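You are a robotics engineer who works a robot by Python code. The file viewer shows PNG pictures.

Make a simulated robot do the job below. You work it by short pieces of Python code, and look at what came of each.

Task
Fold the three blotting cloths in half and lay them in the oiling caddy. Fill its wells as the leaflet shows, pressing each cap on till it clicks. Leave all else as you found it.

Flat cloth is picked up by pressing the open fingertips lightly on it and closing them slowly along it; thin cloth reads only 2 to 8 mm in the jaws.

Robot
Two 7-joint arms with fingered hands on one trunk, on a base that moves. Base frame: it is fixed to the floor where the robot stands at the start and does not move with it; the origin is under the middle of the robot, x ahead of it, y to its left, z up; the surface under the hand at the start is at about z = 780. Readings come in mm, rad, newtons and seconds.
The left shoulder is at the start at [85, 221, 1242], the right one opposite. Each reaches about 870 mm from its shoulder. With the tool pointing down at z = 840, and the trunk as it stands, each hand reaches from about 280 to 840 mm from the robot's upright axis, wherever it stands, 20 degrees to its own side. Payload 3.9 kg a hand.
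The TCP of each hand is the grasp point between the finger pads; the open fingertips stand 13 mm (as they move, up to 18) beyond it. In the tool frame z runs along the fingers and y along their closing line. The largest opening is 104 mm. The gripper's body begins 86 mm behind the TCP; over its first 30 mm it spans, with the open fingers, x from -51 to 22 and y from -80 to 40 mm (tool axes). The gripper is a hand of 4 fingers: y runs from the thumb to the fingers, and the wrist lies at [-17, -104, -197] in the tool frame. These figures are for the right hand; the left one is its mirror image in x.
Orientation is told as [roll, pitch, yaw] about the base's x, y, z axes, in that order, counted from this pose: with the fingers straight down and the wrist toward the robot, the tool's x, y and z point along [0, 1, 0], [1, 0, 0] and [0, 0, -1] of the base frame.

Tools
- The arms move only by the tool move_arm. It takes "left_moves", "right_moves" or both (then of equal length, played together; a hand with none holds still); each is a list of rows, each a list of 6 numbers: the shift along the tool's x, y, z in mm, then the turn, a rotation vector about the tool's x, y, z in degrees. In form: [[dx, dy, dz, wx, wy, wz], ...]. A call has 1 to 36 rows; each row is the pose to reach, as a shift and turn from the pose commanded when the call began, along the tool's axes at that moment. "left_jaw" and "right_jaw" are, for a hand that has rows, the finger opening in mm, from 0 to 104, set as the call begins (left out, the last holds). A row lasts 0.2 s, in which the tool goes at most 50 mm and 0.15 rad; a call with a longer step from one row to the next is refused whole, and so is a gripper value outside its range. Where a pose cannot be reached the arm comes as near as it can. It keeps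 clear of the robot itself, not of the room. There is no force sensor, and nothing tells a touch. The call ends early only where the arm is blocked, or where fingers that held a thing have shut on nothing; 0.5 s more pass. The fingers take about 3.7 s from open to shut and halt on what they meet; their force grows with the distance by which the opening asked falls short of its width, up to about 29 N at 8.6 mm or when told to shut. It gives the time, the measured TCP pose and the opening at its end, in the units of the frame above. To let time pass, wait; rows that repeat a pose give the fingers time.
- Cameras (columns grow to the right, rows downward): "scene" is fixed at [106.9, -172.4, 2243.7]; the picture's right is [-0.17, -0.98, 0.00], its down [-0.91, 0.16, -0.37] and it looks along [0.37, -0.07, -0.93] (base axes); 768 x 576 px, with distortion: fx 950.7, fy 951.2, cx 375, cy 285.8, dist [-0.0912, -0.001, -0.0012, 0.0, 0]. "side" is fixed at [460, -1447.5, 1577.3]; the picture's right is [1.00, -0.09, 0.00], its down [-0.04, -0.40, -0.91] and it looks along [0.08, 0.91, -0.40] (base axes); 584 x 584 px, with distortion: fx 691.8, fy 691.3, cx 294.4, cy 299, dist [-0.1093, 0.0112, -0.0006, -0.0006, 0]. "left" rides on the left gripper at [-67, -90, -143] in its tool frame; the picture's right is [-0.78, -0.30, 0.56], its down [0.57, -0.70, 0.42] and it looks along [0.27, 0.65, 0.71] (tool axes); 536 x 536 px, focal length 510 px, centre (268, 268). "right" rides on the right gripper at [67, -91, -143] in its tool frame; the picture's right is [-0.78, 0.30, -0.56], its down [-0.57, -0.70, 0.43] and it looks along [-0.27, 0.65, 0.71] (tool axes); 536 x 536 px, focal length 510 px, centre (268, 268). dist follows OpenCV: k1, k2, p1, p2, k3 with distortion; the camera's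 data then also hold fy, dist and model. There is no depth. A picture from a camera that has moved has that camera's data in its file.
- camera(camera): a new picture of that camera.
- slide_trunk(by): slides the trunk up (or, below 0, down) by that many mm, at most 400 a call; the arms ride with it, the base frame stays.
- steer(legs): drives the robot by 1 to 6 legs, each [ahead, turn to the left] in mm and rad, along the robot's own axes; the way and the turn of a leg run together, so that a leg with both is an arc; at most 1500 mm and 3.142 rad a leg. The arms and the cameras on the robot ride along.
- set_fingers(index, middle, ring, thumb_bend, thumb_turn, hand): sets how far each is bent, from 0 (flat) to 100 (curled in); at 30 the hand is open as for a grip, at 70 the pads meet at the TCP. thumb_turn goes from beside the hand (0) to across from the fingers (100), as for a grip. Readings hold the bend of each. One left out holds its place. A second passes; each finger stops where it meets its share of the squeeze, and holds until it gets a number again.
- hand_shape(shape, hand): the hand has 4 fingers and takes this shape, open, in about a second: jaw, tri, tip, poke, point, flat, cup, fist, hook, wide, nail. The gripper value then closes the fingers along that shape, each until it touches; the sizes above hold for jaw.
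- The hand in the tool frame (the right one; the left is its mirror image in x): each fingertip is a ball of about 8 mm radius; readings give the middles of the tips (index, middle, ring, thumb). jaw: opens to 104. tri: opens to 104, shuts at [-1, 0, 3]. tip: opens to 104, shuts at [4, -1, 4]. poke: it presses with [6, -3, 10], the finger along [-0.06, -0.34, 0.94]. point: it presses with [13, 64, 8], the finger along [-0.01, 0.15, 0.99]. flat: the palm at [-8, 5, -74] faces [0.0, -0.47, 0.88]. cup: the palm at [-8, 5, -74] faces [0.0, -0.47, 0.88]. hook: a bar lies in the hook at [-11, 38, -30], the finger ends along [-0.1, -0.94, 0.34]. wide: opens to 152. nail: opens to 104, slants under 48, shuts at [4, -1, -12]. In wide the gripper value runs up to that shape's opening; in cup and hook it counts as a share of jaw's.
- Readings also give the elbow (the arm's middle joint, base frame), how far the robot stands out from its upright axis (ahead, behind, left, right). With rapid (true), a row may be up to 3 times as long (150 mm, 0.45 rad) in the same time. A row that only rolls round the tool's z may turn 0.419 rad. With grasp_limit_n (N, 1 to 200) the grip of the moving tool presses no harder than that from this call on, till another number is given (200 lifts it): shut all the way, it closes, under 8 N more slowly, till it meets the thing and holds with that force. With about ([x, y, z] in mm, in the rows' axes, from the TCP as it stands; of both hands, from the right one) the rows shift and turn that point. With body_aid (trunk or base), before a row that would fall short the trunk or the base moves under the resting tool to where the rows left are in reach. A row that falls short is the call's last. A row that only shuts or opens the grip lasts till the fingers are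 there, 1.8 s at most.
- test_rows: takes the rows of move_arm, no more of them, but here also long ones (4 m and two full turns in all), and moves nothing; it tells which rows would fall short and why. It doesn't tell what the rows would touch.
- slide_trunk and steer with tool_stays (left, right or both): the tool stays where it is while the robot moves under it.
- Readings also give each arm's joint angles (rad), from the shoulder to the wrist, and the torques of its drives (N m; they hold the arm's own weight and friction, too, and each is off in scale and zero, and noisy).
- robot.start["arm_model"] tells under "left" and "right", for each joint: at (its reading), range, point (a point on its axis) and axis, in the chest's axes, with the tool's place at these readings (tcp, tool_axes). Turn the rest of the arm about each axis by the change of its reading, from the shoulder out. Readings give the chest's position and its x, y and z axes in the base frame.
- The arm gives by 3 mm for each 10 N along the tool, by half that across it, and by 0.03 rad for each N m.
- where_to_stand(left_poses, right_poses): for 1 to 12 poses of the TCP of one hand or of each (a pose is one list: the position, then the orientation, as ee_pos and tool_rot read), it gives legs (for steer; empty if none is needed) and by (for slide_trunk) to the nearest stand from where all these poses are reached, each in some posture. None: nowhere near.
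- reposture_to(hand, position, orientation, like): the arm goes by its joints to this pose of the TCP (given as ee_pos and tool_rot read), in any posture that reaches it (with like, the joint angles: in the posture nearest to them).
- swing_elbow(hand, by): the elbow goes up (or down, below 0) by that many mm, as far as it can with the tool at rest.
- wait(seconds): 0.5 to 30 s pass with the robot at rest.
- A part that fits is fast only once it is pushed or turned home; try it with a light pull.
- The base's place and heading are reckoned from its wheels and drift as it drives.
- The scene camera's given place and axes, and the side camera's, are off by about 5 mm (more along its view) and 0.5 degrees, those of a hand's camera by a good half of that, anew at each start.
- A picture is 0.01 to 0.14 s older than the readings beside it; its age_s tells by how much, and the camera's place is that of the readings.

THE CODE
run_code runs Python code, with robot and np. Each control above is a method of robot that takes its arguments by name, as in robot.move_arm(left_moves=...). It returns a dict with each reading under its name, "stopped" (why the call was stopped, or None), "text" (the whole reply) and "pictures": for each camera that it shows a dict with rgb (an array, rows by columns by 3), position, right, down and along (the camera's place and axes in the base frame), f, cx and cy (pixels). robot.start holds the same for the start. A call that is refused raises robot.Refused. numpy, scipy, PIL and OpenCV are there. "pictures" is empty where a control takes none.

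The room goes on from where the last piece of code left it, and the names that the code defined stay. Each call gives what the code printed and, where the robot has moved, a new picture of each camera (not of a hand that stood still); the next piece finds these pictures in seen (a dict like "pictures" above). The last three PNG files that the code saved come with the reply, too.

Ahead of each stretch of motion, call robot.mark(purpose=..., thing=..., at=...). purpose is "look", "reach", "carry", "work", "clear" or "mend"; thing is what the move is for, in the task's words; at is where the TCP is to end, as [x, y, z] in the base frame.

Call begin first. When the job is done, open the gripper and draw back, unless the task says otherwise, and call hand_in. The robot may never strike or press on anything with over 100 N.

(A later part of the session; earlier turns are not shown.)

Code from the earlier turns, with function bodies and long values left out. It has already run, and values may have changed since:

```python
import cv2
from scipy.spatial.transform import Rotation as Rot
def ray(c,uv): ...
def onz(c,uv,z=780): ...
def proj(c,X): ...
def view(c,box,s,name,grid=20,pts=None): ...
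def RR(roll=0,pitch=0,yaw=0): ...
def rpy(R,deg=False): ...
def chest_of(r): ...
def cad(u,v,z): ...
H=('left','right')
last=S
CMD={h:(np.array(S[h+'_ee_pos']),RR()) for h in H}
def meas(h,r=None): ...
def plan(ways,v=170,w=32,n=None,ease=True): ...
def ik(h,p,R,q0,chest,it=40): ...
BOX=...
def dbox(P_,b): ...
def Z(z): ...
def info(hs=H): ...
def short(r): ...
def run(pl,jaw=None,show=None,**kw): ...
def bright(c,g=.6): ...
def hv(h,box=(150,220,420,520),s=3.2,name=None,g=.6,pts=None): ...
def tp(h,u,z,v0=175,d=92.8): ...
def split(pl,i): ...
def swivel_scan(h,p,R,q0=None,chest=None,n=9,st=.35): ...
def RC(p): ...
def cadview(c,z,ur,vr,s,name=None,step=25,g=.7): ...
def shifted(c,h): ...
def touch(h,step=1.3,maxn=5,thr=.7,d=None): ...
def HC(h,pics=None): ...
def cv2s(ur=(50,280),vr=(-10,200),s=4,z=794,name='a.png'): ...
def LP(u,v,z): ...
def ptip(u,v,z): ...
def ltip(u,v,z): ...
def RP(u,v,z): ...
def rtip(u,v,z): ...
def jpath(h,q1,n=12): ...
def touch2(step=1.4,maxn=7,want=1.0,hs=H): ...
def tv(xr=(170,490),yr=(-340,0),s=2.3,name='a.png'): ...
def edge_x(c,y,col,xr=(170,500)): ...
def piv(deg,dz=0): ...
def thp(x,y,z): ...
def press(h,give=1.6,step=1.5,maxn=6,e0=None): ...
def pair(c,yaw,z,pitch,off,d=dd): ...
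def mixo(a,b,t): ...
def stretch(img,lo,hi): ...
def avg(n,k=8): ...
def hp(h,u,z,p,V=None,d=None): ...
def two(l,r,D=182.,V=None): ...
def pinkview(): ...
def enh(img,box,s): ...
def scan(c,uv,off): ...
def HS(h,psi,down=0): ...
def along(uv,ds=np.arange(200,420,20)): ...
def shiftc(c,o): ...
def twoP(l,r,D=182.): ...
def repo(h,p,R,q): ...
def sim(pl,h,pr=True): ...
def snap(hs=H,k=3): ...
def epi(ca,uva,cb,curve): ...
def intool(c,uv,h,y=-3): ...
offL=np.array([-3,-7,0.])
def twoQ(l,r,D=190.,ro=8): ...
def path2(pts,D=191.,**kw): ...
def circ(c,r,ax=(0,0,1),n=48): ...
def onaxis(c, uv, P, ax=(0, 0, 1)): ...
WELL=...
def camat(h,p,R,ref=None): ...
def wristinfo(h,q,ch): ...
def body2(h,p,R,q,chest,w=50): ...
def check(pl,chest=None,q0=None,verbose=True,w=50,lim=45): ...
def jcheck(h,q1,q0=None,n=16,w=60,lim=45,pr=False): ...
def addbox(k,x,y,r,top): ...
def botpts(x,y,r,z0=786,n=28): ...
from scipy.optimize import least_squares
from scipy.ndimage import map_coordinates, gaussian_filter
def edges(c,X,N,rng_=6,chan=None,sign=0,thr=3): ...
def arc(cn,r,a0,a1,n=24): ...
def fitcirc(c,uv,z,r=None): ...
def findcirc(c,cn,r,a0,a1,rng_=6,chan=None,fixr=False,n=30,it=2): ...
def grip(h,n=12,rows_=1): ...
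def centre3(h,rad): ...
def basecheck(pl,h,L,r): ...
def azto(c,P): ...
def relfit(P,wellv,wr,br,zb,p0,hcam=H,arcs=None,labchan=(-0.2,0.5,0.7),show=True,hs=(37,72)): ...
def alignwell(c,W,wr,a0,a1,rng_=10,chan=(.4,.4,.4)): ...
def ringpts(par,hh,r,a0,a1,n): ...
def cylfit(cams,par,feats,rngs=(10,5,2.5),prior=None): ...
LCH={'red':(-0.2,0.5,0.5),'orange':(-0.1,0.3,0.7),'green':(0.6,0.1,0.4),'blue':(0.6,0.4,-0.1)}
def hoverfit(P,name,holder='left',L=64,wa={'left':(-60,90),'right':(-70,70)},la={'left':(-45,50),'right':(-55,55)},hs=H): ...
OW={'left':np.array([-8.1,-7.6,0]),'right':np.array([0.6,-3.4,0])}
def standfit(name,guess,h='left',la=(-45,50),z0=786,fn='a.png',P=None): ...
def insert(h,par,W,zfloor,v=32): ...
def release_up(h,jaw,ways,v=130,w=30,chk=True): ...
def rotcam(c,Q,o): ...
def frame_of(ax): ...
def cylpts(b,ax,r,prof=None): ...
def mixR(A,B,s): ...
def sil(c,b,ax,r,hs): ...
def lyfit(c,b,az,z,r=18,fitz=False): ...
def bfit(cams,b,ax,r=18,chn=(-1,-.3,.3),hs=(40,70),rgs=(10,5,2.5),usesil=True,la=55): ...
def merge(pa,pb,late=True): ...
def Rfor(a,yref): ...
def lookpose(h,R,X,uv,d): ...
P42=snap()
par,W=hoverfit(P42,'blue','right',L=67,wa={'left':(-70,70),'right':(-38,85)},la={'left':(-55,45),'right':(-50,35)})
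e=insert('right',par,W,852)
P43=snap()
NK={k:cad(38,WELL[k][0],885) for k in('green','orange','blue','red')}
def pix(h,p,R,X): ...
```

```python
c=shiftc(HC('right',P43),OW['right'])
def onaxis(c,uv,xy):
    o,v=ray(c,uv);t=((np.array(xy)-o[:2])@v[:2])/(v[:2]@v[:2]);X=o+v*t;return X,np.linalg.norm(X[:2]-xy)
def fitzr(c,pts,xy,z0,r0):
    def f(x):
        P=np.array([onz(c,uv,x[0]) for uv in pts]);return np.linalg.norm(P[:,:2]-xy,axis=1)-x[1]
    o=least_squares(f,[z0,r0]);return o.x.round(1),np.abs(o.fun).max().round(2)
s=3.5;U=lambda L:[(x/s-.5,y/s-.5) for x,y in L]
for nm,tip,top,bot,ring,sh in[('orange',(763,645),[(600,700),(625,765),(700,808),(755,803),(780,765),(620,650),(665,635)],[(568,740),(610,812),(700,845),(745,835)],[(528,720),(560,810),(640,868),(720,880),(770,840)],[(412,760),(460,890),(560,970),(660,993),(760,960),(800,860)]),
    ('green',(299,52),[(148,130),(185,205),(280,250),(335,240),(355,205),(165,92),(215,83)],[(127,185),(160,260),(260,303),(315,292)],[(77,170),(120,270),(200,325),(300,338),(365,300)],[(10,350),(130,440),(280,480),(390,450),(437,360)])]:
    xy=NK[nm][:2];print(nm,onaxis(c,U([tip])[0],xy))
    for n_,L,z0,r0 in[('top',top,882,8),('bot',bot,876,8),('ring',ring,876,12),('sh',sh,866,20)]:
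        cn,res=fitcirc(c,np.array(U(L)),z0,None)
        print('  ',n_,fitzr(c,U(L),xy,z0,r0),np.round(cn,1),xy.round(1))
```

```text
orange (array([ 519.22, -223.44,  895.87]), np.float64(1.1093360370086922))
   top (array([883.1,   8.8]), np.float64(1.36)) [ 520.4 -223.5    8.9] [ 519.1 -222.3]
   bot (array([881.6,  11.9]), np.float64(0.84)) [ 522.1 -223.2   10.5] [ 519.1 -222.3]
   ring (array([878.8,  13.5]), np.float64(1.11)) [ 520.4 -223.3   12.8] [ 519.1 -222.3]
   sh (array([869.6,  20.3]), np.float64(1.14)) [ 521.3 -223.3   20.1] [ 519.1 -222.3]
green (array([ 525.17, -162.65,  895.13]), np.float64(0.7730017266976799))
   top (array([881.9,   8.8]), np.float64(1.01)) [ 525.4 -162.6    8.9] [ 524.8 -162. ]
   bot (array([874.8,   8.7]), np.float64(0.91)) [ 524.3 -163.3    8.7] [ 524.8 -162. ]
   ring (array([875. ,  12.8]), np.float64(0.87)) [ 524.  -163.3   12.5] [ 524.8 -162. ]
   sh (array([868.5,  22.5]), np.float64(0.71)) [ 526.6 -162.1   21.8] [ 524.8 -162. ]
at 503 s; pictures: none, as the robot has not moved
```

```python
addbox('w_bl',*NK['blue'][:2],16,872);addbox('wn_bl',*NK['blue'][:2],5,897)
pV=np.array([440,-465,905.]);RV=RR(55,5,20)
p0,R0c=CMD['right']
a1={'right':[(p0+Z(dz),R0c) for dz in(2,3,3.5,6,14)]}
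CMD['right']=a1['right'][-1]
b1=plan({'right':[(p0+[0,0,62],R0c),(p0+[-25,-60,92],mixR(R0c,RV,.35)),(pV,RV)]},v=130,w=30,ease=False)
CMD['right']=(p0,R0c)
capR=np.array([524,201,812.]);preC=capR+offL+Z(48)
Rc=RR(0,0,0)
bl_=plan({'left':[(np.array([440,0,900.]),mixR(CMD['left'][1],Rc,.5)),(preC,Rc)]},v=150,w=28)
pl=merge({'right':a1['right']+b1['right']},bl_,late=False)
check(pl,w=52)
q=sim(pl,'left')
```

```text
right N 17 ikerr 0.1 jm 0.39 q [0.77, 0.73, -0.41, 0.54, 1.92, -1.62, -0.62] elb [ 169. -444. 1158.] ezmax 1158 {'caddy': (24, 0, 9), 'w_red': (7, 0, 15), 'wn_red': (18, 0, 15), 'w_or': (15, 0, 9), 'wn_or': (33, 0, 9), 'w_bl': (4, 0, 11), 'wn_bl': (16, 0, 11)}
left N 17 ikerr 0.2 jm 0.2 q [-0.12, 1.31, -0.69, 2.14, 0.11, -0.91, 1.5] elb [ 210.  457. 1191.] ezmax 1191 {'lwall': (-32, 13, 25), 'rcap': (39, 13, 10), 'w_gr': (41, 0, 10)}
arm-arm (104, 0)
[ 424. -147.  905.] [-50.  -3.  12.] [-0.15, 0.44, -0.93, 1.95, -0.76, -0.77, 2.15] [ 131.  298. 1013.] 0.0
[ 424. -128.  905.] [-47.  -3.  11.] [-0.16, 0.5, -0.93, 2.01, -0.69, -0.81, 2.09] [ 135.  314. 1020.] 0.1
[426. -99. 905.] [-43.  -3.  10.] [-0.16, 0.59, -0.92, 2.09, -0.6, -0.87, 2.0] [ 142.  336. 1032.] 0.1
[429. -70. 904.] [-38.  -3.   9.] [-0.16, 0.67, -0.9, 2.16, -0.51, -0.92, 1.93] [ 150.  357. 1045.] 0.1
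[433. -42. 902.] [-33.  -3.   7.] [-0.16, 0.76, -0.88, 2.22, -0.43, -0.96, 1.87] [ 157.  376. 1060.] 0.1
[438. -14. 901.] [-28.  -3.   6.] [-0.16, 0.84, -0.85, 2.26, -0.35, -1.0, 1.81] [ 165.  393. 1076.] 0.1
[442.  13. 899.] [-24.  -3.   5.] [-0.17, 0.92, -0.82, 2.3, -0.28, -1.02, 1.76] [ 170.  408. 1093.] 0.1
[449.  40. 896.] [-21.  -3.   4.] [-0.18, 1.0, -0.78, 2.31, -0.22, -1.02, 1.73] [ 174.  423. 1111.] 0.1
[457.  66. 892.] [-17.  -2.   4.] [-0.19, 1.07, -0.75, 2.31, -0.16, -1.01, 1.7] [ 179.  434. 1129.] 0.1
[468.  93. 887.] [-14.  -2.   3.] [-0.19, 1.14, -0.71, 2.3, -0.1, -0.99, 1.67] [ 184.  444. 1146.] 0.1
[479. 119. 881.] [-10.  -1.   2.] [-0.19, 1.2, -0.69, 2.28, -0.04, -0.97, 1.64] [ 190.  450. 1162.] 0.1
[492. 144. 875.] [-7. -1.  1.] [-0.17, 1.25, -0.68, 2.24, 0.02, -0.95, 1.6] [ 197.  455. 1175.] 0.1
[506. 169. 868.] [-3. -1.  1.] [-0.15, 1.29, -0.68, 2.2, 0.07, -0.93, 1.55] [ 203.  457. 1185.] 0.1
[516. 186. 863.] [-1. -0.  0.] [-0.13, 1.31, -0.68, 2.16, 0.1, -0.92, 1.51] [ 208.  457. 1190.] 0.0
[521. 194. 860.] [0. 0. 0.] [-0.12, 1.31, -0.69, 2.14, 0.11, -0.91, 1.5] [ 211.  457. 1191.] 0.0
[521. 194. 860.] [0. 0. 0.] [-0.12, 1.31, -0.69, 2.14, 0.11, -0.91, 1.5] [ 211.  457. 1191.] 0.0
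[521. 194. 860.] [0. 0. 0.] [-0.12, 1.31, -0.69, 2.14, 0.11, -0.91, 1.5] [ 211.  457. 1191.] 0.0
at 503 s; pictures: none, as the robot has not moved
```

```python
pV=np.array([410,-465,925.]);RV=RR(52,0,15)
cp=pV+RV@[67,-90,-143];print(cp.round(),[pix('right',pV,RV,X).tolist() for X in NK.values()])
CMD['right']=a1['right'][-1]
b1=plan({'right':[(p0+[0,0,62],R0c),(p0+[-30,-60,92],mixR(R0c,RV,.35)),(pV,RV)]},v=130,w=30,ease=False)
CMD['right']=(p0,R0c)
CL0=CMD['left']
for yw in(35,50,65):
    Rc=RR(0,0,yw)
    bl_=plan({'left':[(np.array([440,0,900.]),mixR(CMD['left'][1],Rc,.5)),(preC,Rc)]},v=150,w=28)
    pl=merge({'right':a1['right']+b1['right']},bl_,late=False)
    print(yw);o=check(pl,w=52)
    CMD['left']=(preC-Z(54),Rc)
    for y2 in(-20,0):
        Rb=RR(0,0,y2);hv=NK['red']+[-8,-8,45]
        p2=plan({'left':[(preC,Rc),(np.array([470,20,930.]),mixR(Rc,Rb,.4)),(np.array([470,-200,945.]),mixR(Rc,Rb,.8)),(hv,Rb)]})
        check(p2,q0={'left':ik('left',*CMD['left'],o['left'],chest_of(last))[0]},w=24)
    CMD['left']=CL0
```

```text
[ 342. -557. 1066.] [[60.0, 182.0, 472.0], [101.0, 194.0, 420.0], [147.0, 208.0, 374.0], [198.0, 224.0, 334.0]]
35
right N 16 ikerr 0.1 jm 0.59 q [0.41, 0.93, -0.29, 1.12, 2.05, -1.42, -0.47] elb [  63. -478. 1136.] ezmax 1149 {'caddy': (24, 0, 9), 'w_red': (7, 0, 15), 'wn_red': (18, 0, 15), 'w_or': (15, 0, 9), 'wn_or': (33, 0, 9), 'w_bl': (4, 0, 11), 'wn_bl': (16, 0, 11)}
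left N 16 ikerr 0.3 jm 0.24 q [-0.14, 0.8, -0.51, 2.07, -0.06, -1.5, 1.61] elb [ 174.  387. 1072.] ezmax 1072 {'lwall': (39, 13, 25), 'rcap': (37, 13, 10), 'w_gr': (42, 0, 10)}
arm-arm (103, 0)
left N 21 ikerr 0.2 jm 0.24 q [0.89, -0.08, -1.08, 1.16, 0.14, -1.35, 1.24] elb [ 323.   49. 1109.] ezmax 1109 {'lwall': (33, 3, 25), 'table': (26, 0, 9), 'w_red': (38, 20, 9), 'wn_red': (22, 19, 9), 'wn_or': (36, 16, 10), 'rcap': (-4, 0, 11), 'wn_gr': (42, 14, 10), 'wn_bl': (28, 18, 10)}
arm-arm (-48, 20)
left N 21 ikerr 0.2 jm 0.12 q [0.94, -0.22, -1.05, 0.96, 0.08, -1.5, 1.53] elb [ 304.   12. 1122.] ezmax 1122 {'lwall': (36, 3, 25), 'table': (26, 0, 9), 'w_red': (38, 20, 10), 'wn_red': (22, 20, 10), 'wn_or': (37, 16, 10), 'rcap': (-4, 0, 11), 'wn_gr': (42, 13, 9), 'wn_bl': (26, 18, 10)}
arm-arm (-56, 20)
50
right N 16 ikerr 0.1 jm 0.59 q [0.41, 0.93, -0.29, 1.12, 2.05, -1.42, -0.47] elb [  63. -478. 1136.] ezmax 1149 {'caddy': (24, 0, 9), 'w_red': (7, 0, 15), 'wn_red': (18, 0, 15), 'w_or': (15, 0, 9), 'wn_or': (33, 0, 9), 'w_bl': (4, 0, 11), 'wn_bl': (16, 0, 11)}
left N 16 ikerr 0.2 jm 0.28 q [-0.11, 0.59, -0.45, 1.99, -0.17, -1.69, 1.68] elb [ 169.  339. 1036.] ezmax 1036 {'rcap': (37, 13, 10), 'w_gr': (42, 0, 10)}
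arm-arm (102, 0)
left N 21 ikerr 0.2 jm 0.16 q [0.86, -0.11, -1.03, 1.14, 0.09, -1.35, 1.21] elb [ 314.   45. 1102.] ezmax 1102 {'table': (26, 0, 9), 'shirts': (42, 0, 15), 'w_red': (38, 20, 9), 'wn_red': (22, 19, 9), 'wn_or': (36, 16, 10), 'rcap': (-4, 0, 11), 'wn_gr': (42, 13, 9), 'wn_bl': (28, 18, 10)}
arm-arm (-48, 20)
left N 21 ikerr 0.2 jm 0.07 q [0.92, -0.25, -1.0, 0.95, 0.02, -1.5, 1.5] elb [ 297.   10. 1118.] ezmax 1118 {'table': (26, 0, 9), 'shirts': (42, 0, 15), 'w_red': (38, 20, 10), 'wn_red': (22, 20, 10), 'wn_or': (37, 16, 10), 'rcap': (-4, 0, 11), 'wn_gr': (42, 13, 9), 'wn_bl': (26, 18, 10)}
arm-arm (-56, 20)
65
right N 16 ikerr 0.1 jm 0.59 q [0.41, 0.93, -0.29, 1.12, 2.05, -1.42, -0.47] elb [  63. -478. 1136.] ezmax 1149 {'caddy': (24, 0, 9), 'w_red': (7, 0, 15), 'wn_red': (18, 0, 15), 'w_or': (15, 0, 9), 'wn_or': (33, 0, 9), 'w_bl': (4, 0, 11), 'wn_bl': (16, 0, 11)}
left N 16 ikerr 0.2 jm 0.18 q [-0.06, 0.4, -0.37, 1.88, -0.28, -1.83, 1.75] elb [ 171.  290. 1013.] ezmax 1015 {'rcap': (37, 14, 9), 'w_gr': (41, 0, 10)}
arm-arm (101, 0)
left N 21 ikerr 0.2 jm 0.08 q [0.83, -0.14, -0.99, 1.13, 0.04, -1.35, 1.17] elb [ 306.   43. 1098.] ezmax 1098 {'table': (26, 0, 9), 'shirts': (41, 0, 15), 'w_red': (38, 20, 9), 'wn_red': (22, 19, 9), 'wn_or': (36, 16, 10), 'rcap': (-3, 0, 9), 'wn_gr': (42, 13, 9), 'wn_bl': (28, 18, 10)}
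arm-arm (-48, 20)
left N 21 ikerr 0.2 jm 0.02 q [0.9, -0.27, -0.97, 0.93, -0.03, -1.5, 1.48] elb [ 291.    8. 1116.] ezmax 1116 {'table': (26, 0, 9), 'shirts': (41, 0, 15), 'w_red': (38, 20, 10), 'wn_red': (22, 20, 10), 'wn_or': (37, 16, 10), 'rcap': (-3, 0, 9), 'wn_gr': (42, 13, 9), 'wn_bl': (26, 18, 10)}
arm-arm (-56, 20)
at 503 s; pictures: none, as the robot has not moved
```

```python
Rc=RR(0,0,45)
bl_=plan({'left':[(np.array([440,0,900.]),mixR(CMD['left'][1],Rc,.5)),(preC,Rc)]},v=150,w=28)
pl=merge({'right':a1['right']+b1['right']},bl_,late=False)
robot.mark(purpose='reach',thing='red cap',at=[float(x) for x in preC-Z(54)])
r=run(pl,jaw={'right':52,'left':46})
P44=snap()
c=HC('left',P44)
def cappts(top,ax=(0,0,1),r=12,L=26):
    ax=np.array(ax,float)/np.linalg.norm(ax);return np.vstack([circ(top,r,ax,32),circ(np.array(top)-ax*L,r,ax,32)])
view(bright(c,.7),(250,280,500,520),4,'a.png',20,proj(c,cappts(capR+offL)))
```

```text
t=506.4 right [ 408.9 -465.1  924.5] [52.02  0.   14.78] w 52.4 err [-1.1 -0.1 -0.5] 0.22 elb [60.9, -477.9, 1134.9]
t=506.4 left [521.  194.5 860.3] [-0.    0.23 45.03] w 45.0 err [0.  0.5 0.3] 0.23 elb [170.1, 354.9, 1047.0]
at 506 s; pictures: scene, right, left, side, a.png
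```

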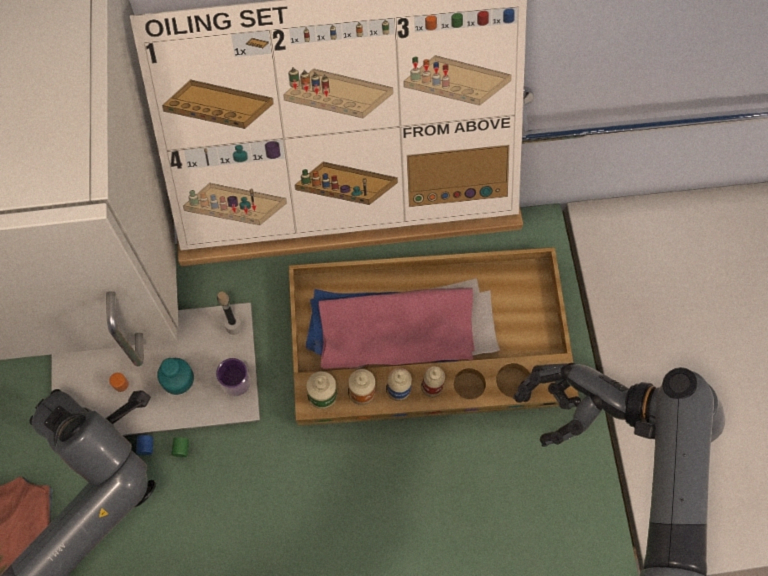

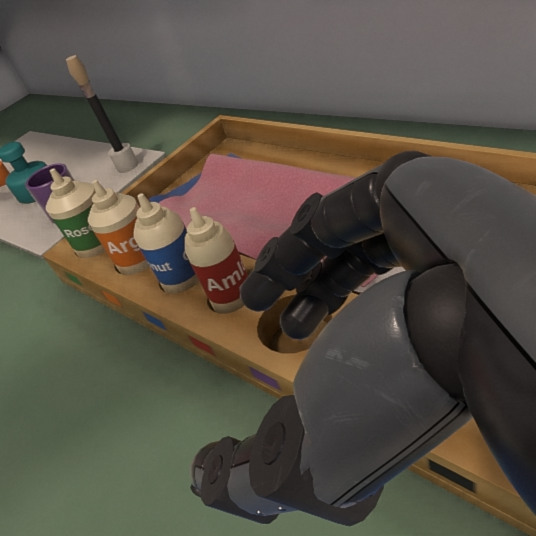

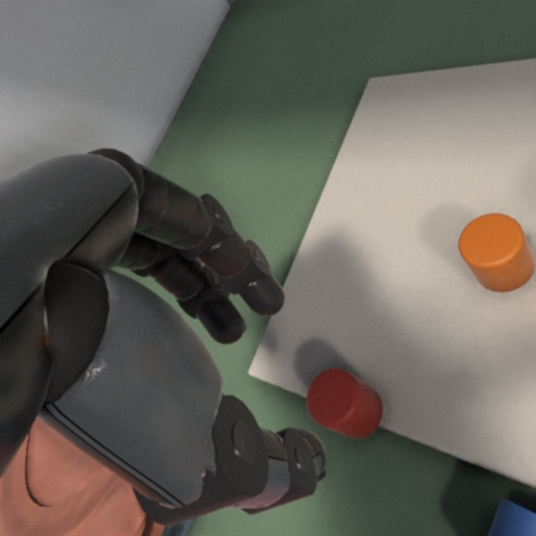

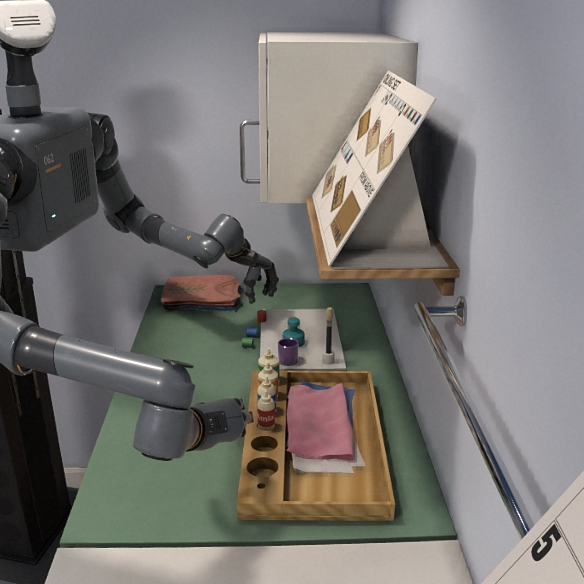

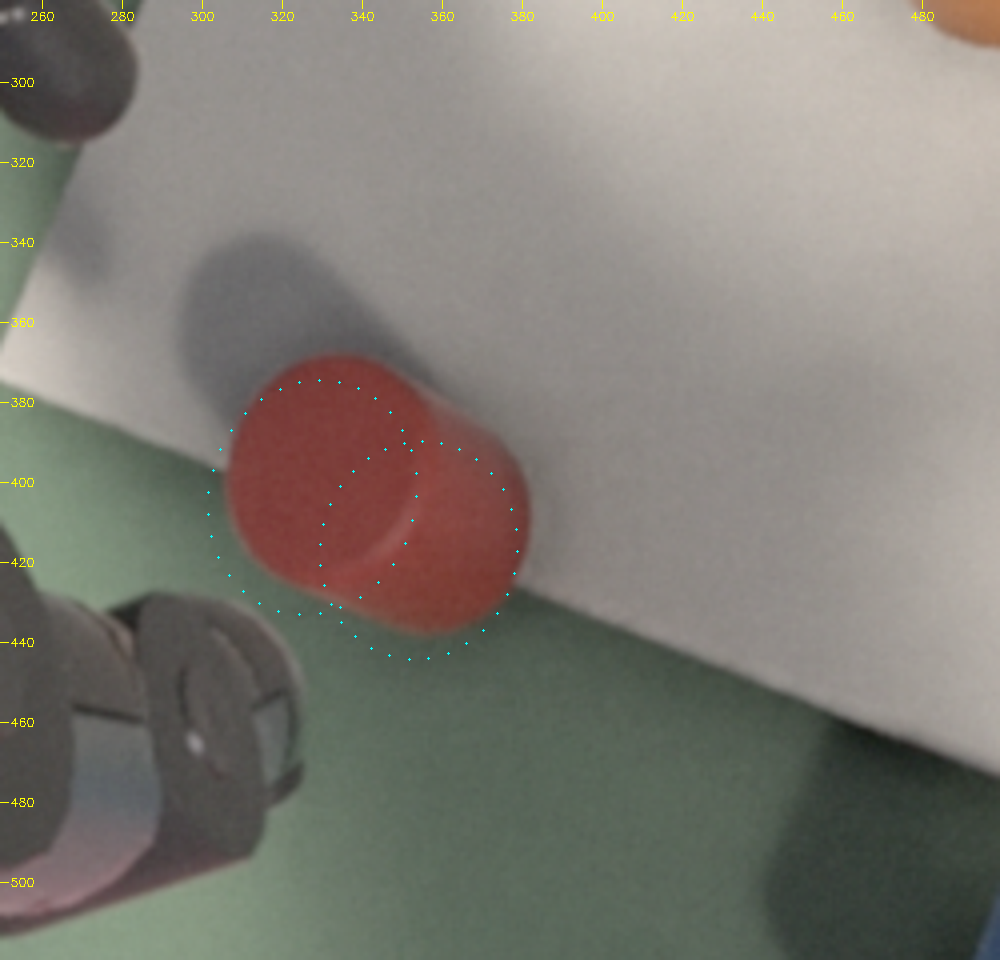

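```python
def outline(c,top,ax,r,L,n=48,ch_=.8):
    ax=np.array(ax,float)/np.linalg.norm(ax);top=np.array(top,float)
    X=np.vstack([circ(top,r-ch_,ax,96),circ(top-ax*ch_,r,ax,96),circ(top-ax*L,r,ax,96)]);uv=proj(c,X).astype(np.float32)
    hull=cv2.convexHull(uv).reshape(-1,2).astype(float);return hull
def sdist(hull,P):
    a=hull;b=np.roll(hull,-1,0);t=b-a;l=np.linalg.norm(t,axis=1);ok=l>1e-6;a=a[ok];t=t[ok]/l[ok,None];n=np.c_[t[:,1],-t[:,0]];n*=np.sign(((a-hull.mean(0))*n).sum(1))[:,None]
    return ((P[:,None,:]-a[None])*n[None]).sum(2).max(1)
CCH={'red':(1,-.8,-.2),'orange':(1,-.2,-.8),'blue':(-.8,-.2,1),'green':(-.7,1,-.3)}
def cedges(c,hull,chn,rg,n=60,excl=None):
    d=np.r_[0,np.cumsum(np.linalg.norm(np.diff(np.vstack([hull,hull[:1]]),axis=0),axis=1))];s=np.linspace(0,d[-1],n,endpoint=False);hh=np.vstack([hull,hull[:1]])
    P=np.c_[np.interp(s,d,hh[:,0]),np.interp(s,d,hh[:,1])];t=np.roll(P,-1,0)-np.roll(P,1,0);t/=np.linalg.norm(t,axis=1)[:,None];nn=np.c_[t[:,1],-t[:,0]];nn*=np.sign(((P-P.mean(0))*nn).sum(1))[:,None]
    img=c['rgb'].astype(float);G=gaussian_filter(img@np.array(chn),.8);ss=np.arange(-rg,rg+.01,.25);E=[]
    for p,dn,tt in zip(P,nn,t):
        prof=sum(map_coordinates(G,[(p[1]+o*tt[1]+ss*dn[1]),(p[0]+o*tt[0]+ss*dn[0])],order=1,mode='nearest') for o in(-1,0,1))/3
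        g=-np.gradient(prof,.25);i=g[2:-2].argmax()+2;E.append((*(p+ss[i]*dn),g[i]))
    E=np.array(E)
    if excl is not None: E=E[[not excl(u,v) for u,v,_ in E]]
    return E[E[:,2]>.35*np.median(E[:,2])]
def capfit(cams,top,ax,col,r=12,L=26,sig=(20,20,20,.3,.3,1e-3,1e-3),rgs=(12,5,2.5),excl={},zbase=None):
    ax0=np.array(ax,float)/np.linalg.norm(ax);u=np.cross(ax0,[.3,.5,.81]);u/=np.linalg.norm(u);w=np.cross(ax0,u)
    if abs(ax0[2])<.3: u=np.cross(ax0,[0,0,1.]);u/=np.linalg.norm(u);w=np.cross(ax0,u)
    x=np.r_[top,0,0,r,L].astype(float);x0=x.copy();AX=lambda x:(ax0+u*x[3]+w*x[4])/np.linalg.norm(ax0+u*x[3]+w*x[4])
    for rg in rgs:
        Es={k:cedges(c,outline(c,x[:3],AX(x),x[5],x[6]),CCH[col] if isinstance(col,str) else col,rg,excl=excl.get(k)) for k,c in cams.items()}
        f=lambda x:np.r_[np.concatenate([sdist(outline(c,x[:3],AX(x),x[5],x[6]),Es[k][:,:2]) for k,c in cams.items()]),(x-x0)/np.array(sig),0 if zbase is None else (x[2]-x[6]-zbase)*10]
        x=least_squares(f,x,loss='soft_l1' if rg>6 else 'cauchy',f_scale=max(.4,rg/5),x_scale=[1,1,1,.03,.03,1,1],diff_step=None,jac=lambda x:np.column_stack([(f(x+d)-f(x-d))/(2*np.abs(d).sum()) for d in np.diag([.05,.05,.05,.002,.002,.03,.05])])).x
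    return x[:3],AX(x),x[5],x[6],{k:round(float(np.median(np.abs(sdist(outline(c,x[:3],AX(x),x[5],x[6]),Es[k][:,:2])))),2) for k,c in cams.items()},Es
t,a,r_,L_,res,Es=capfit({'l':c},capR+offL+[3,0,0],(0,0,1),'red',sig=(20,20,20,.0005,.0005,3,5),zbase=786);print(t,r_,L_,res)
view(bright(c,.7),(280,340,420,460),6,'a.png',20,np.vstack([Es['l'][:,:2],proj(c,cappts(t,a,r_,L_))]))
t2,a,r2,L2,res,Es=capfit({'l':c},np.array([603,155,812])+offL+[3,0,0],(0,0,1),'orange',sig=(20,20,20,.0005,.0005,3,5),zbase=786,rgs=(20,10,5,2.5),excl={'l':lambda u,v:u>532});print(t2,r2,L2,res)
view(bright(c,.7),(420,190,536,310),6,'b.png',20,np.vstack([Es['l'][:,:2],proj(c,cappts(t2,a,r2,L2))]))
info(['left'])
```

```text
[524.13 193.52 811.18] 12.15959204821043 25.181432243719723 {'l': 0.23}
[600.6  146.66 811.69] 11.833383198757668 25.688804998527534 {'l': 0.15}
left [[-9.8, 30.8, 4.2], [11.5, 31.0, 3.5], [29.3, -7.0, -54.2], [-0.3, -30.9, 3.1]] [52.0, 52.0, 95.0, 52.0, 100.0] tq [5.62, 4.38, 4.42, 7.48, -1.4, 0.13, -0.08]
at 506 s; pictures: a.png, b.png
```

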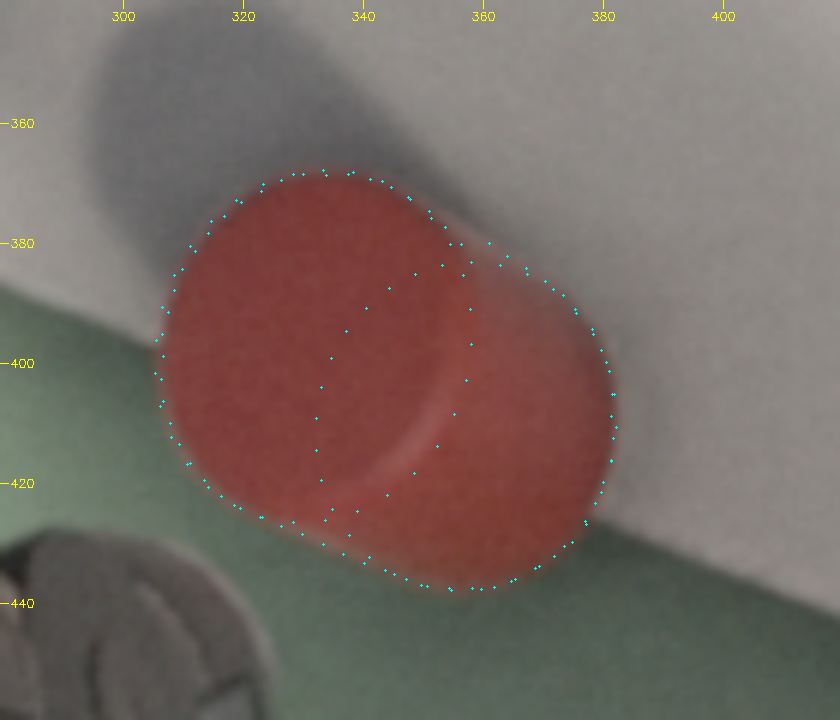

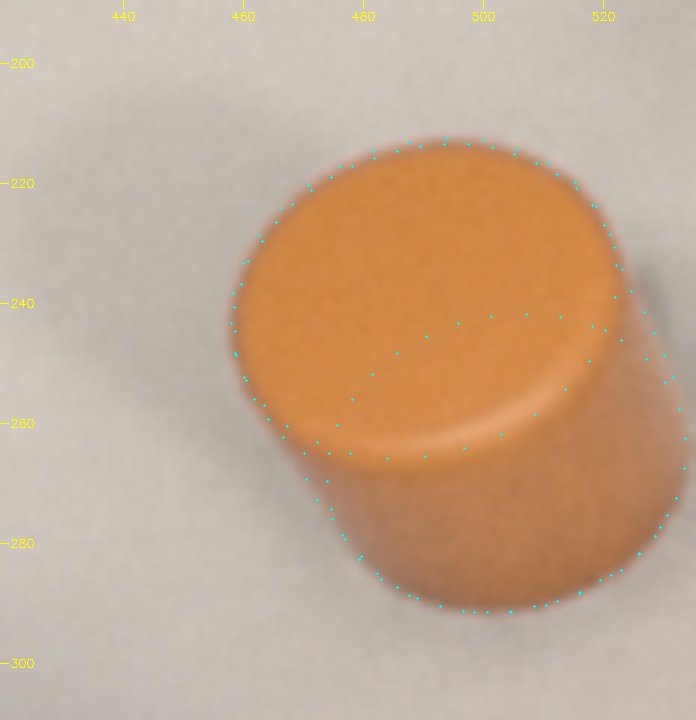

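```python
capO=t2.copy()
pm,Rm=meas('left');g=np.r_[t[:2],806.5]-Rc@[1,0,0]+(CMD['left'][0]-pm)
robot.mark(purpose='reach',thing='red cap',at=[float(x) for x in g])
pl=plan({'left':[(g+Z(25),Rc),(g,Rc)]},v=70,w=20)
run(pl,jaw=42)
r=grip('left',20);print(centre3('left',12))
```

```text
t=507.9 left [525.4 192.4 806. ] [-0.    0.23 45.03] w 43.1 err [ 0.56  0.09 -0.2 ] 0.23 elb [171.0, 346.0, 1041.9]
t=509.8 left [525.2 192.5 806.2] [-0.    0.23 45.03] w 14.9 err [0.36 0.19 0.  ] 0.23 elb [171.0, 346.0, 1041.9]
left [[-8.8, 13.4, 4.2], [11.2, 12.7, 4.6], [30.4, -7.2, -58.3], [0.4, -18.7, 2.8]] [65.0, 66.0, 98.0, 62.0, 100.0] tq [6.14, 4.12, 4.88, 6.95, -1.28, -0.07, -0.05]
[ 0.7 -1.2 17.5]
at 510 s; pictures: scene, left, side
```

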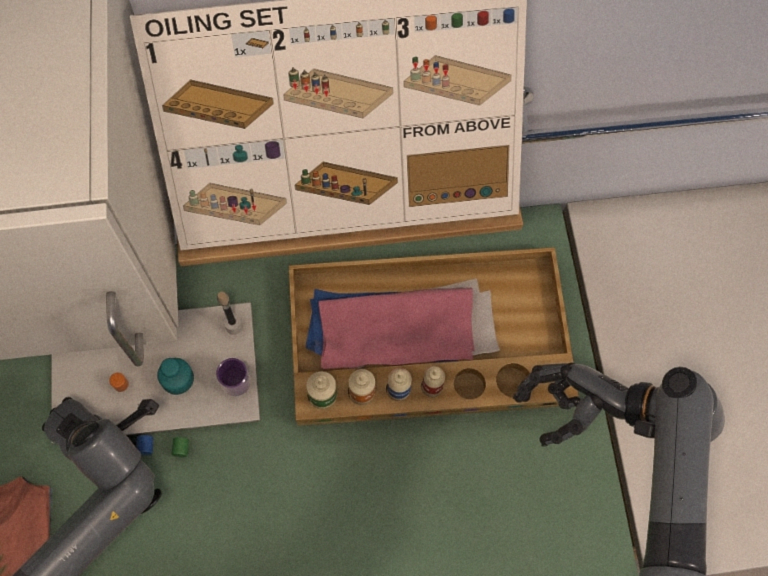

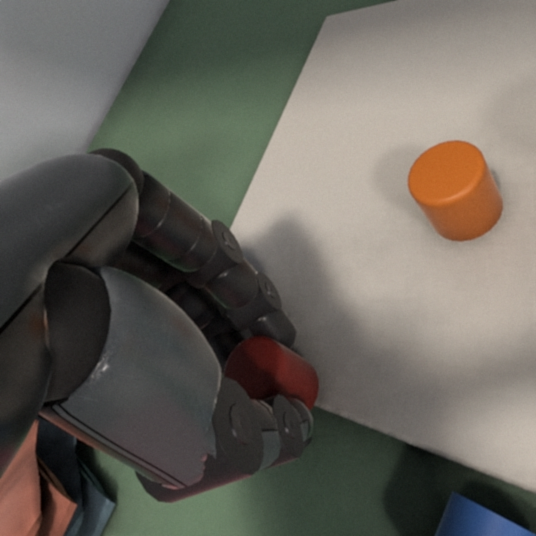

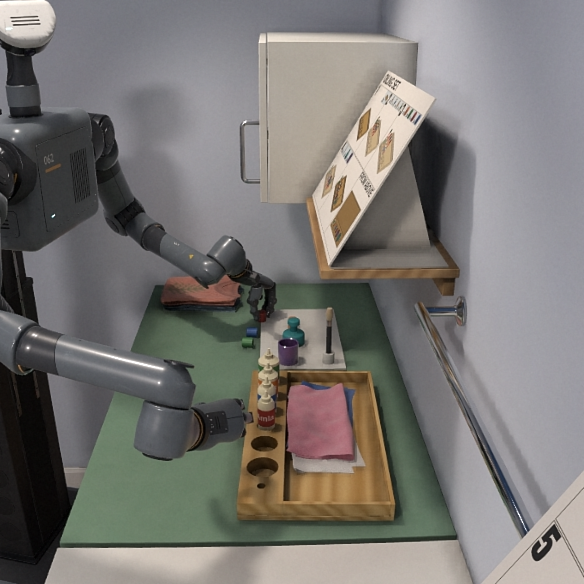

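```python
BOX.pop('rcap',None)
P45={'left':robot.camera(camera='left')['pictures']['left']};PM45=meas('left')
p0,R0c=CMD['left'];Rb=RR(0,0,-22)
hv=np.r_[NK['red'][:2]+[-8.1,-7.6],924]-Rb@[.7,-1.2,0]
pl=plan({'left':[(p0+Z(30),R0c),(np.array([485,60,905.]),mixR(R0c,Rb,.3)),(np.array([475,-170,942.]),mixR(R0c,Rb,.75)),(hv+[-3,8,9],Rb),(hv,Rb)]},v=170,w=32)
o=check(pl,w=24)
print(min(min(dbox(np.array([p+R@[0,0,20]-offL]),BOX[k])[0] for k in BOX if k.startswith('wn_') and k!='wn_red') for p,R in pl['left']))
THING='red cap'
robot.mark(purpose='carry',thing=THING,at=[float(x) for x in np.r_[hv[:2],895]])
r=run(pl);info(['left'])
P46=snap()
```

```text
left N 20 ikerr 0.2 jm 0.23 q [0.86, -0.09, -1.05, 1.15, 0.1, -1.32, 1.19] elb [ 317.   49. 1102.] ezmax 1102 {'table': (26, 0, 9), 'w_red': (32, 19, 9), 'wn_red': (18, 19, 10), 'wn_or': (33, 15, 10), 'wn_gr': (37, 13, 10), 'wn_bl': (29, 16, 10)}
arm-arm (100, 19)
27.8646024205908
t=514.3 left [ 501.5 -341.3  924. ] [ -0.11   0.23 -22.  ] w 13.0 err [-0.02 -0.15  0.  ] 0.26 elb [334.9, 54.1, 1116.0]
left [[-8.0, 14.1, 4.2], [11.2, 12.7, 4.6], [29.3, -4.7, -64.9], [0.4, -18.7, 2.8]] [65.0, 66.0, 100.0, 61.0, 100.0] tq [14.15, -3.47, 5.27, 5.97, -1.36, 0.32, 0.01]
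at 514 s; pictures: scene, left, side
```

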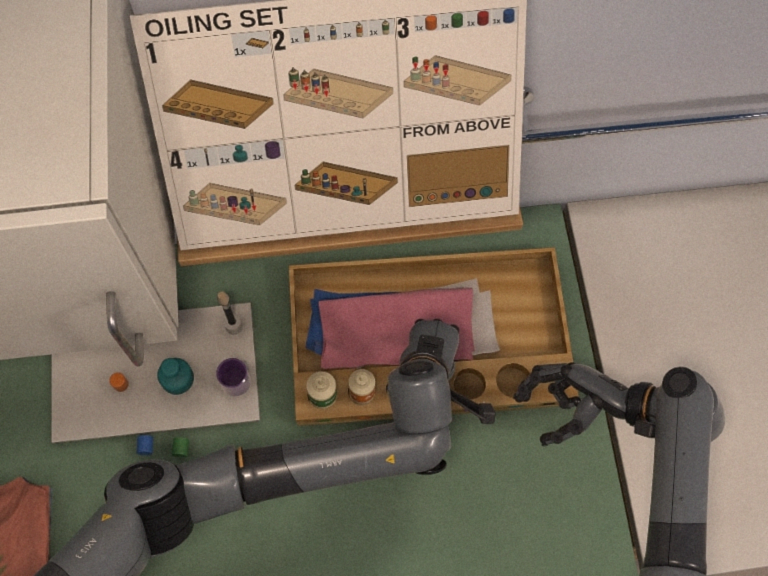

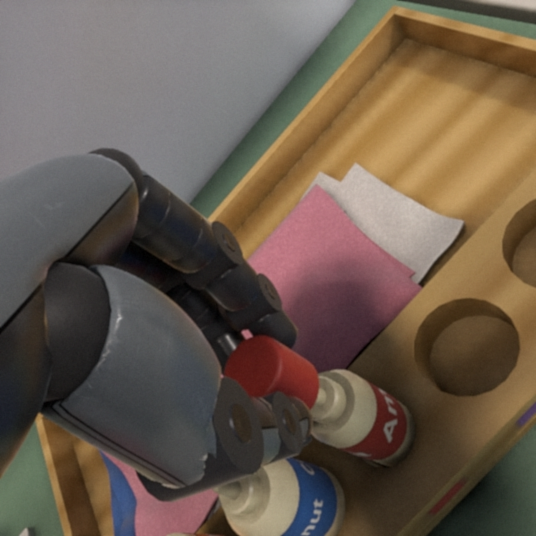

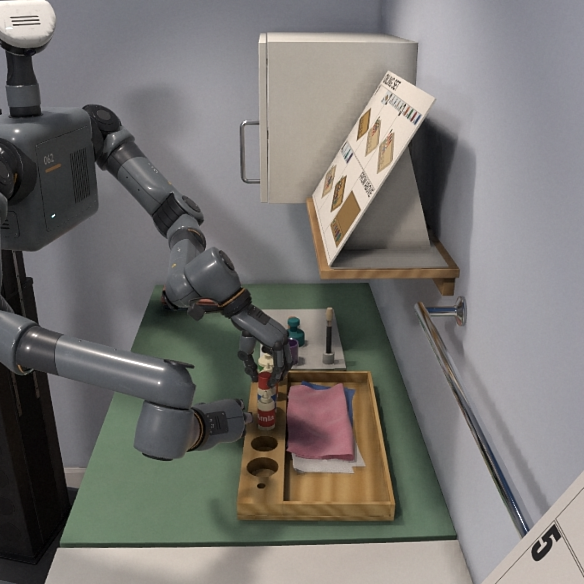

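```python
cl=HC('left',P46);cr=HC('right',P46)
p,R=meas('left');top=p+R@[.7,-1.2,-5.3]
def neckpts(xy,dz=0):
    x,y=xy;return np.vstack([circ((x,y,882+dz),8.9,n=24),circ((x,y,895.5+dz),2.3,n=8),circ((x,y,875+dz),12.6,n=24)])
view(bright(cl,.7),(200,310,440,490),4.4,'a.png',20,np.vstack([proj(cl,cappts(top,-R[:,2],12,25.5)),proj(cl,neckpts(NK['red'][:2]+[-8.1,-7.6]))]))
view(bright(cr,.7),(120,110,280,330),5,'b.png',20)
```

```text
at 514 s; pictures: a.png, b.png
```

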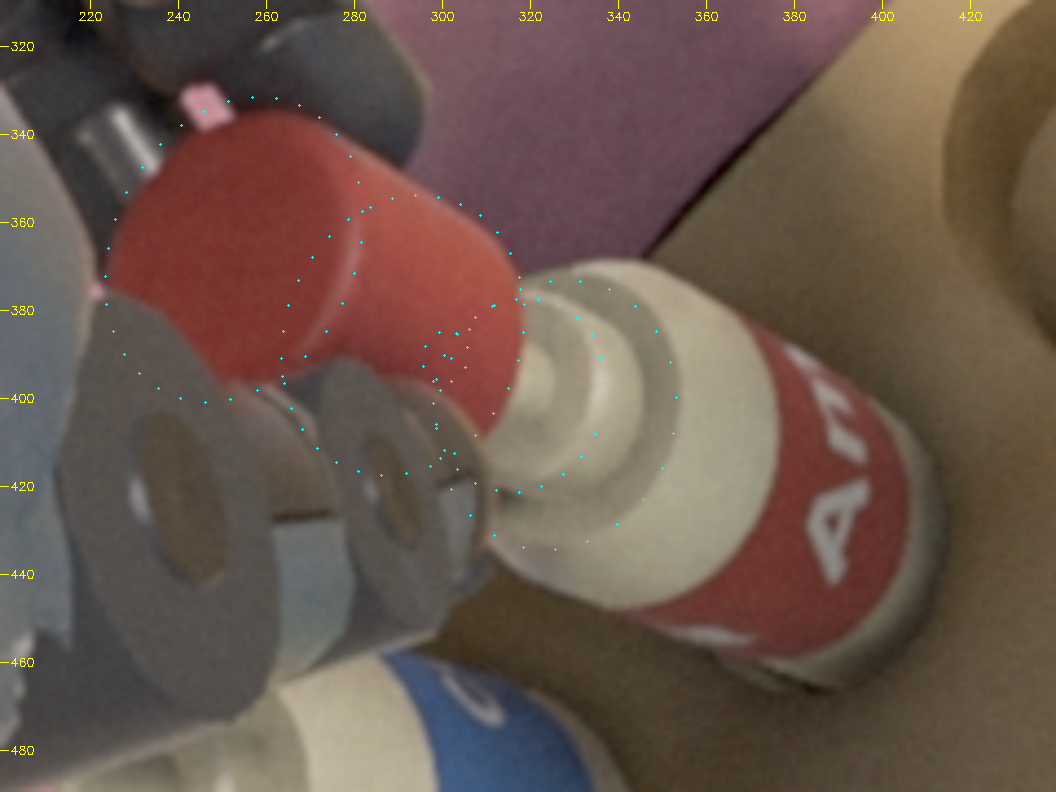

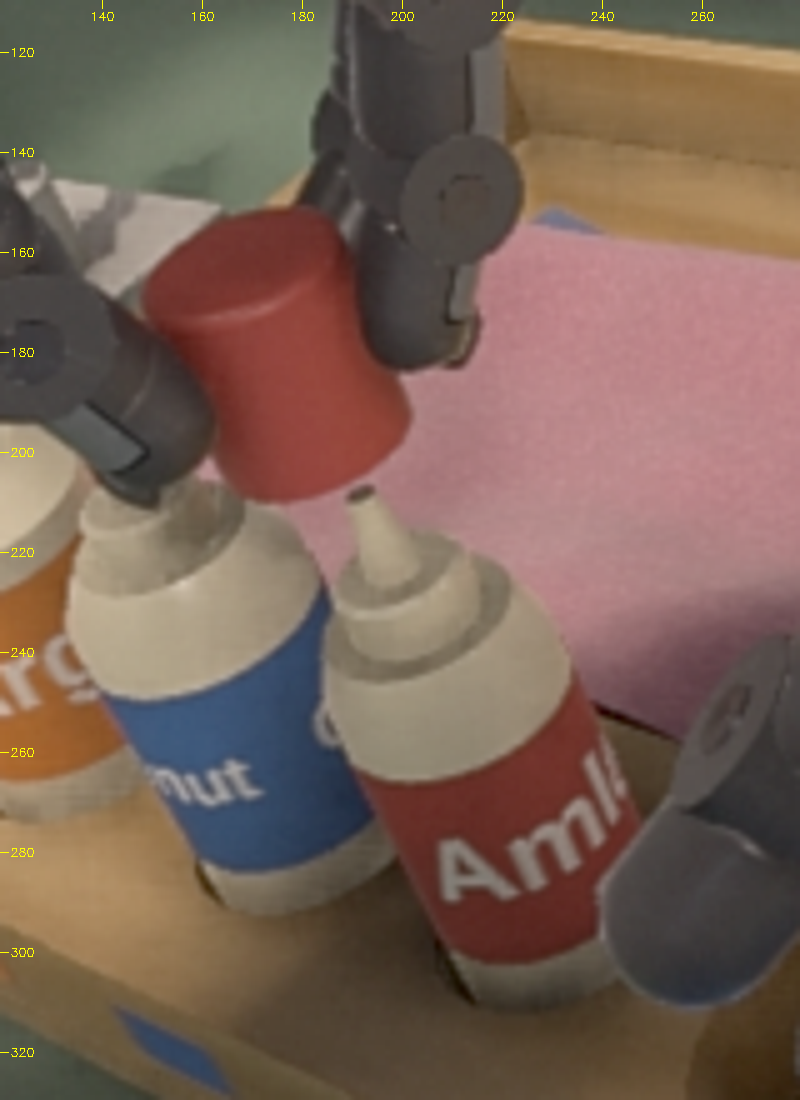

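```python
def alignbottle(c,name,a0=-55,a1=55,rg=14):
    br=WELL[name][1]-1;X=np.r_[NK[name][:2],858.5];a=azto(c,X)
    cw,rw,e,E=findcirc(c,X,br,a+a0,a+a1,rg,chan=np.array(LCH[name])*-1,fixr=True,it=3)
    return shiftc(c,cw-X),cw-X,e,E
def polyex(polys):
    Ps=[np.array(p,np.float32) for p in polys]
    return lambda u,v:any(cv2.pointPolygonTest(p,(float(u),float(v)),False)>=0 for p in Ps)
OB={'left':np.array([-8.1,-7.6,0]),'right':np.array([0.7,-3,0.])}
def caphover(P,name,topT,axT,excl,holder='left',ba={'left':(-50,50),'right':(-55,55)},hs=H,sc=5,rgs=(8,4,2.5)):
    cams={};EB={}
    for h in hs:
        cams[h],d,e,EB[h]=alignbottle(shiftc(HC(h,P),OB[h]),name,*ba[h]);OB[h]=OB[h]+d;print(h,'told-bottle',OB[h].round(1),'e',round(e,2))
    p,R=meas(holder);t0=p+R@topT-OB[holder]
    t,a,r_,L_,res,Es=capfit(cams,t0,R@axT,name,12,25.5,sig=(5,5,5,.15,.15,.2,.3),rgs=rgs,excl={h:polyex(v) for h,v in excl.items()})
    bot=t-a*L_
    print('mouth-neck',(bot-np.r_[NK[name][:2],875]).round(1),'tilt',np.degrees(a[:2]).round(1),'r,L',round(r_,1),round(L_,1),res,'top in tool',(R.T@(t+OB[holder]-p)).round(1),'ax',(R.T@a).round(3))
    for h,fn in zip(hs,('a.png','b.png')):
        u,v=proj(cams[h],(t+np.r_[NK[name][:2],862])/2)[0];w=100 if h==holder else 75
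        view(bright(cams[h],.7),(int(max(0,u-w)),int(max(0,v-w)),int(min(536,u+w)),int(min(536,v+w))),450/w,fn,20,np.vstack([Es[h][:,:2],EB[h],proj(cams[h],neckpts(NK[name][:2]))]))
    return bot,a
EXL=[[(215,372),(240,378),(255,393),(280,387),(300,394),(314,407),(314,470),(215,470)]]
print(LCH['red'])
bot,a=caphover(P46,'red',np.array([.7,-1.2,-5.3]),np.array([0,0,-1.]),{'left':EXL,'right':[[(140,168),(153,172),(165,190),(164,201),(140,210)],[(188,155),(200,155),(205,185),(194,184)]]})
```

```text
(-0.2, 0.5, 0.5)
left told-bottle [-7.1 -8.3  0. ] e 0.11
right told-bottle [ 2.8 -2.   0. ] e 0.02
mouth-neck [-1.6  1.4 28.7] tilt [-1.7 -1.2] r,L 12.1 26.1 {'left': 0.25, 'right': 0.38} top in tool [ 0.5 -2.6 -5.8] ax [-0.03 -0.02 -1.  ]
at 514 s; pictures: a.png, b.png
```

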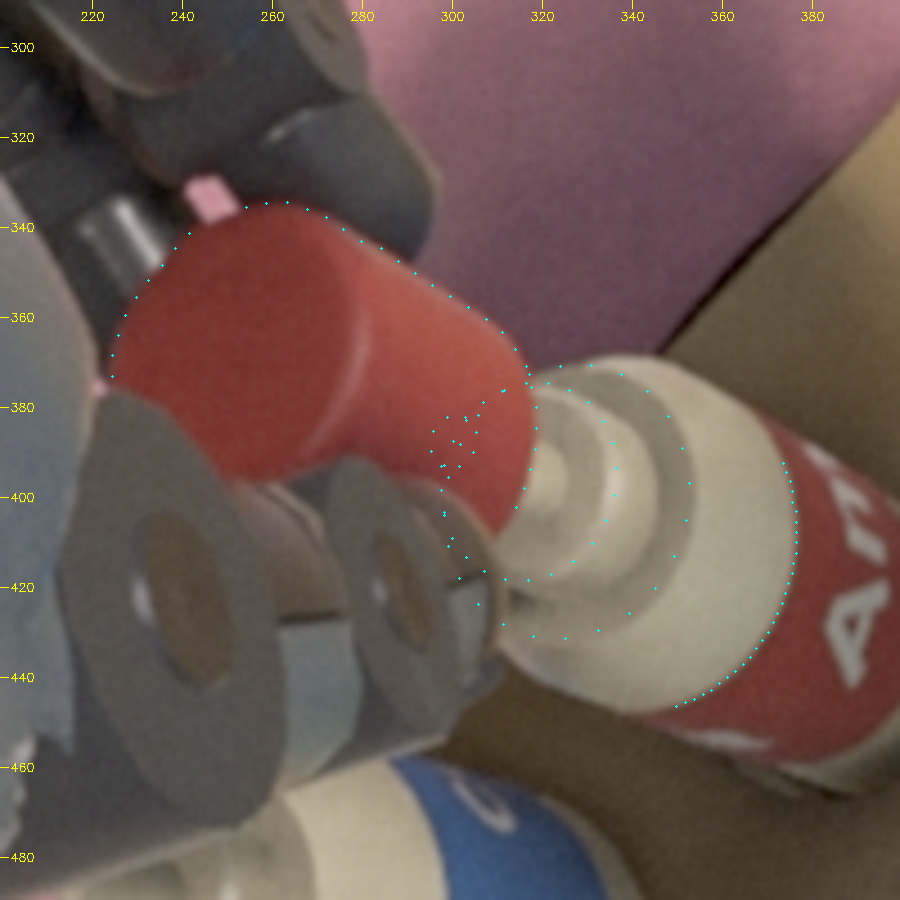

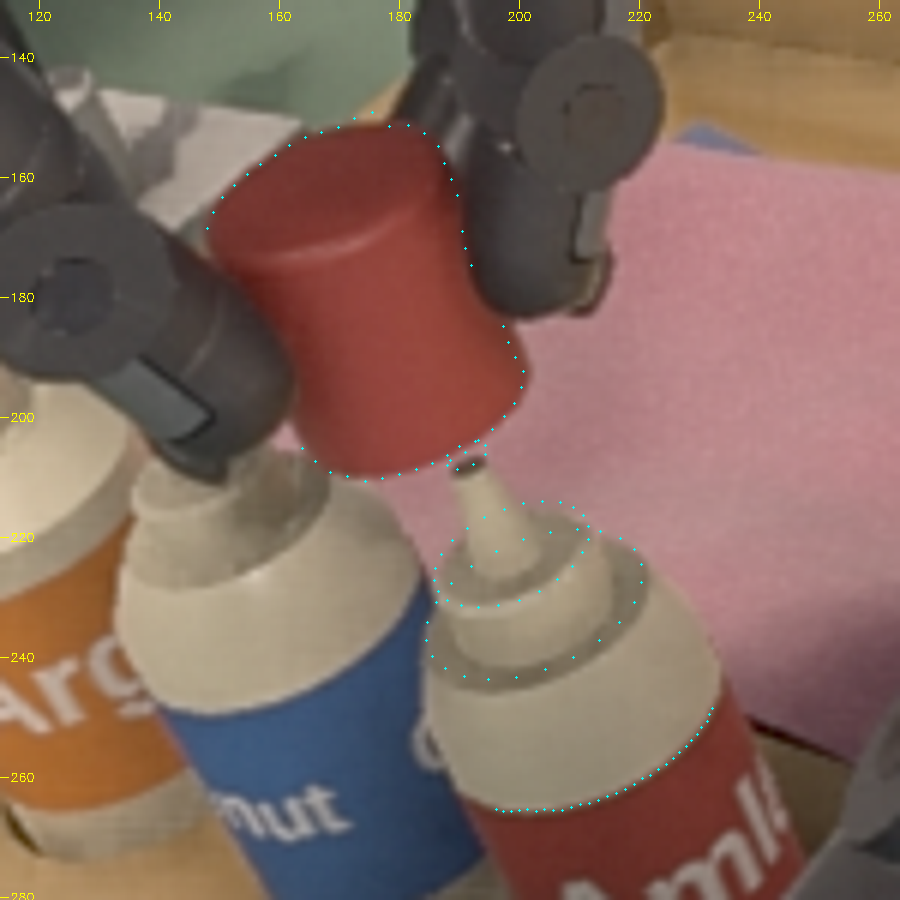

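```python
def capdown(h,name,bot,a,over=2,corr=(0,0),v=25):
    p,R=CMD[h];b=bot+OB[h]+(p-meas(h)[0])
    Q=Rot.from_rotvec(np.cross(a,[0,0,1.])).as_matrix()
    p1=b+Q@(p-b);R1=Q@R;d=np.r_[NK[name][:2]+corr,875]-bot;g=p1+d;p1=p1+[d[0],d[1],0]
    robot.mark(purpose='work',thing=name+' cap',at=[float(x) for x in g-Z(over)])
    pl=plan({h:[(p1-Z(5),R1),(p1-Z(14),R1),(g-Z(over),R1)]},v=v,w=8)
    run(pl);info([h]);print('nominal seat z',g[2].round(1));return g
gS=capdown('left','red',bot,a,2.5,(0,.5))
P47=snap()
view(bright(HC('right',P47),.7),(130,150,270,290),6,'b.png',20)
view(bright(HC('left',P47),.7),(200,310,400,490),4.4,'a.png',20)
```

```text
t=516.3 left [ 503.5 -342.3  895.2] [ -1.66   1.09 -22.12] w 13.0 err [-0.21 -0.62  2.46] 0.11 elb [335.9, 54.8, 1116.1]
left [[-8.0, 14.1, 4.2], [11.2, 12.7, 4.6], [29.3, -4.7, -64.9], [0.4, -18.7, 2.8]] [66.0, 66.0, 100.0, 61.0, 100.0] tq [12.43, -3.47, 4.31, 4.68, -0.91, 0.11, 0.0]
nominal seat z 895.2
at 516 s; pictures: scene, left, side, b.png, a.png
```

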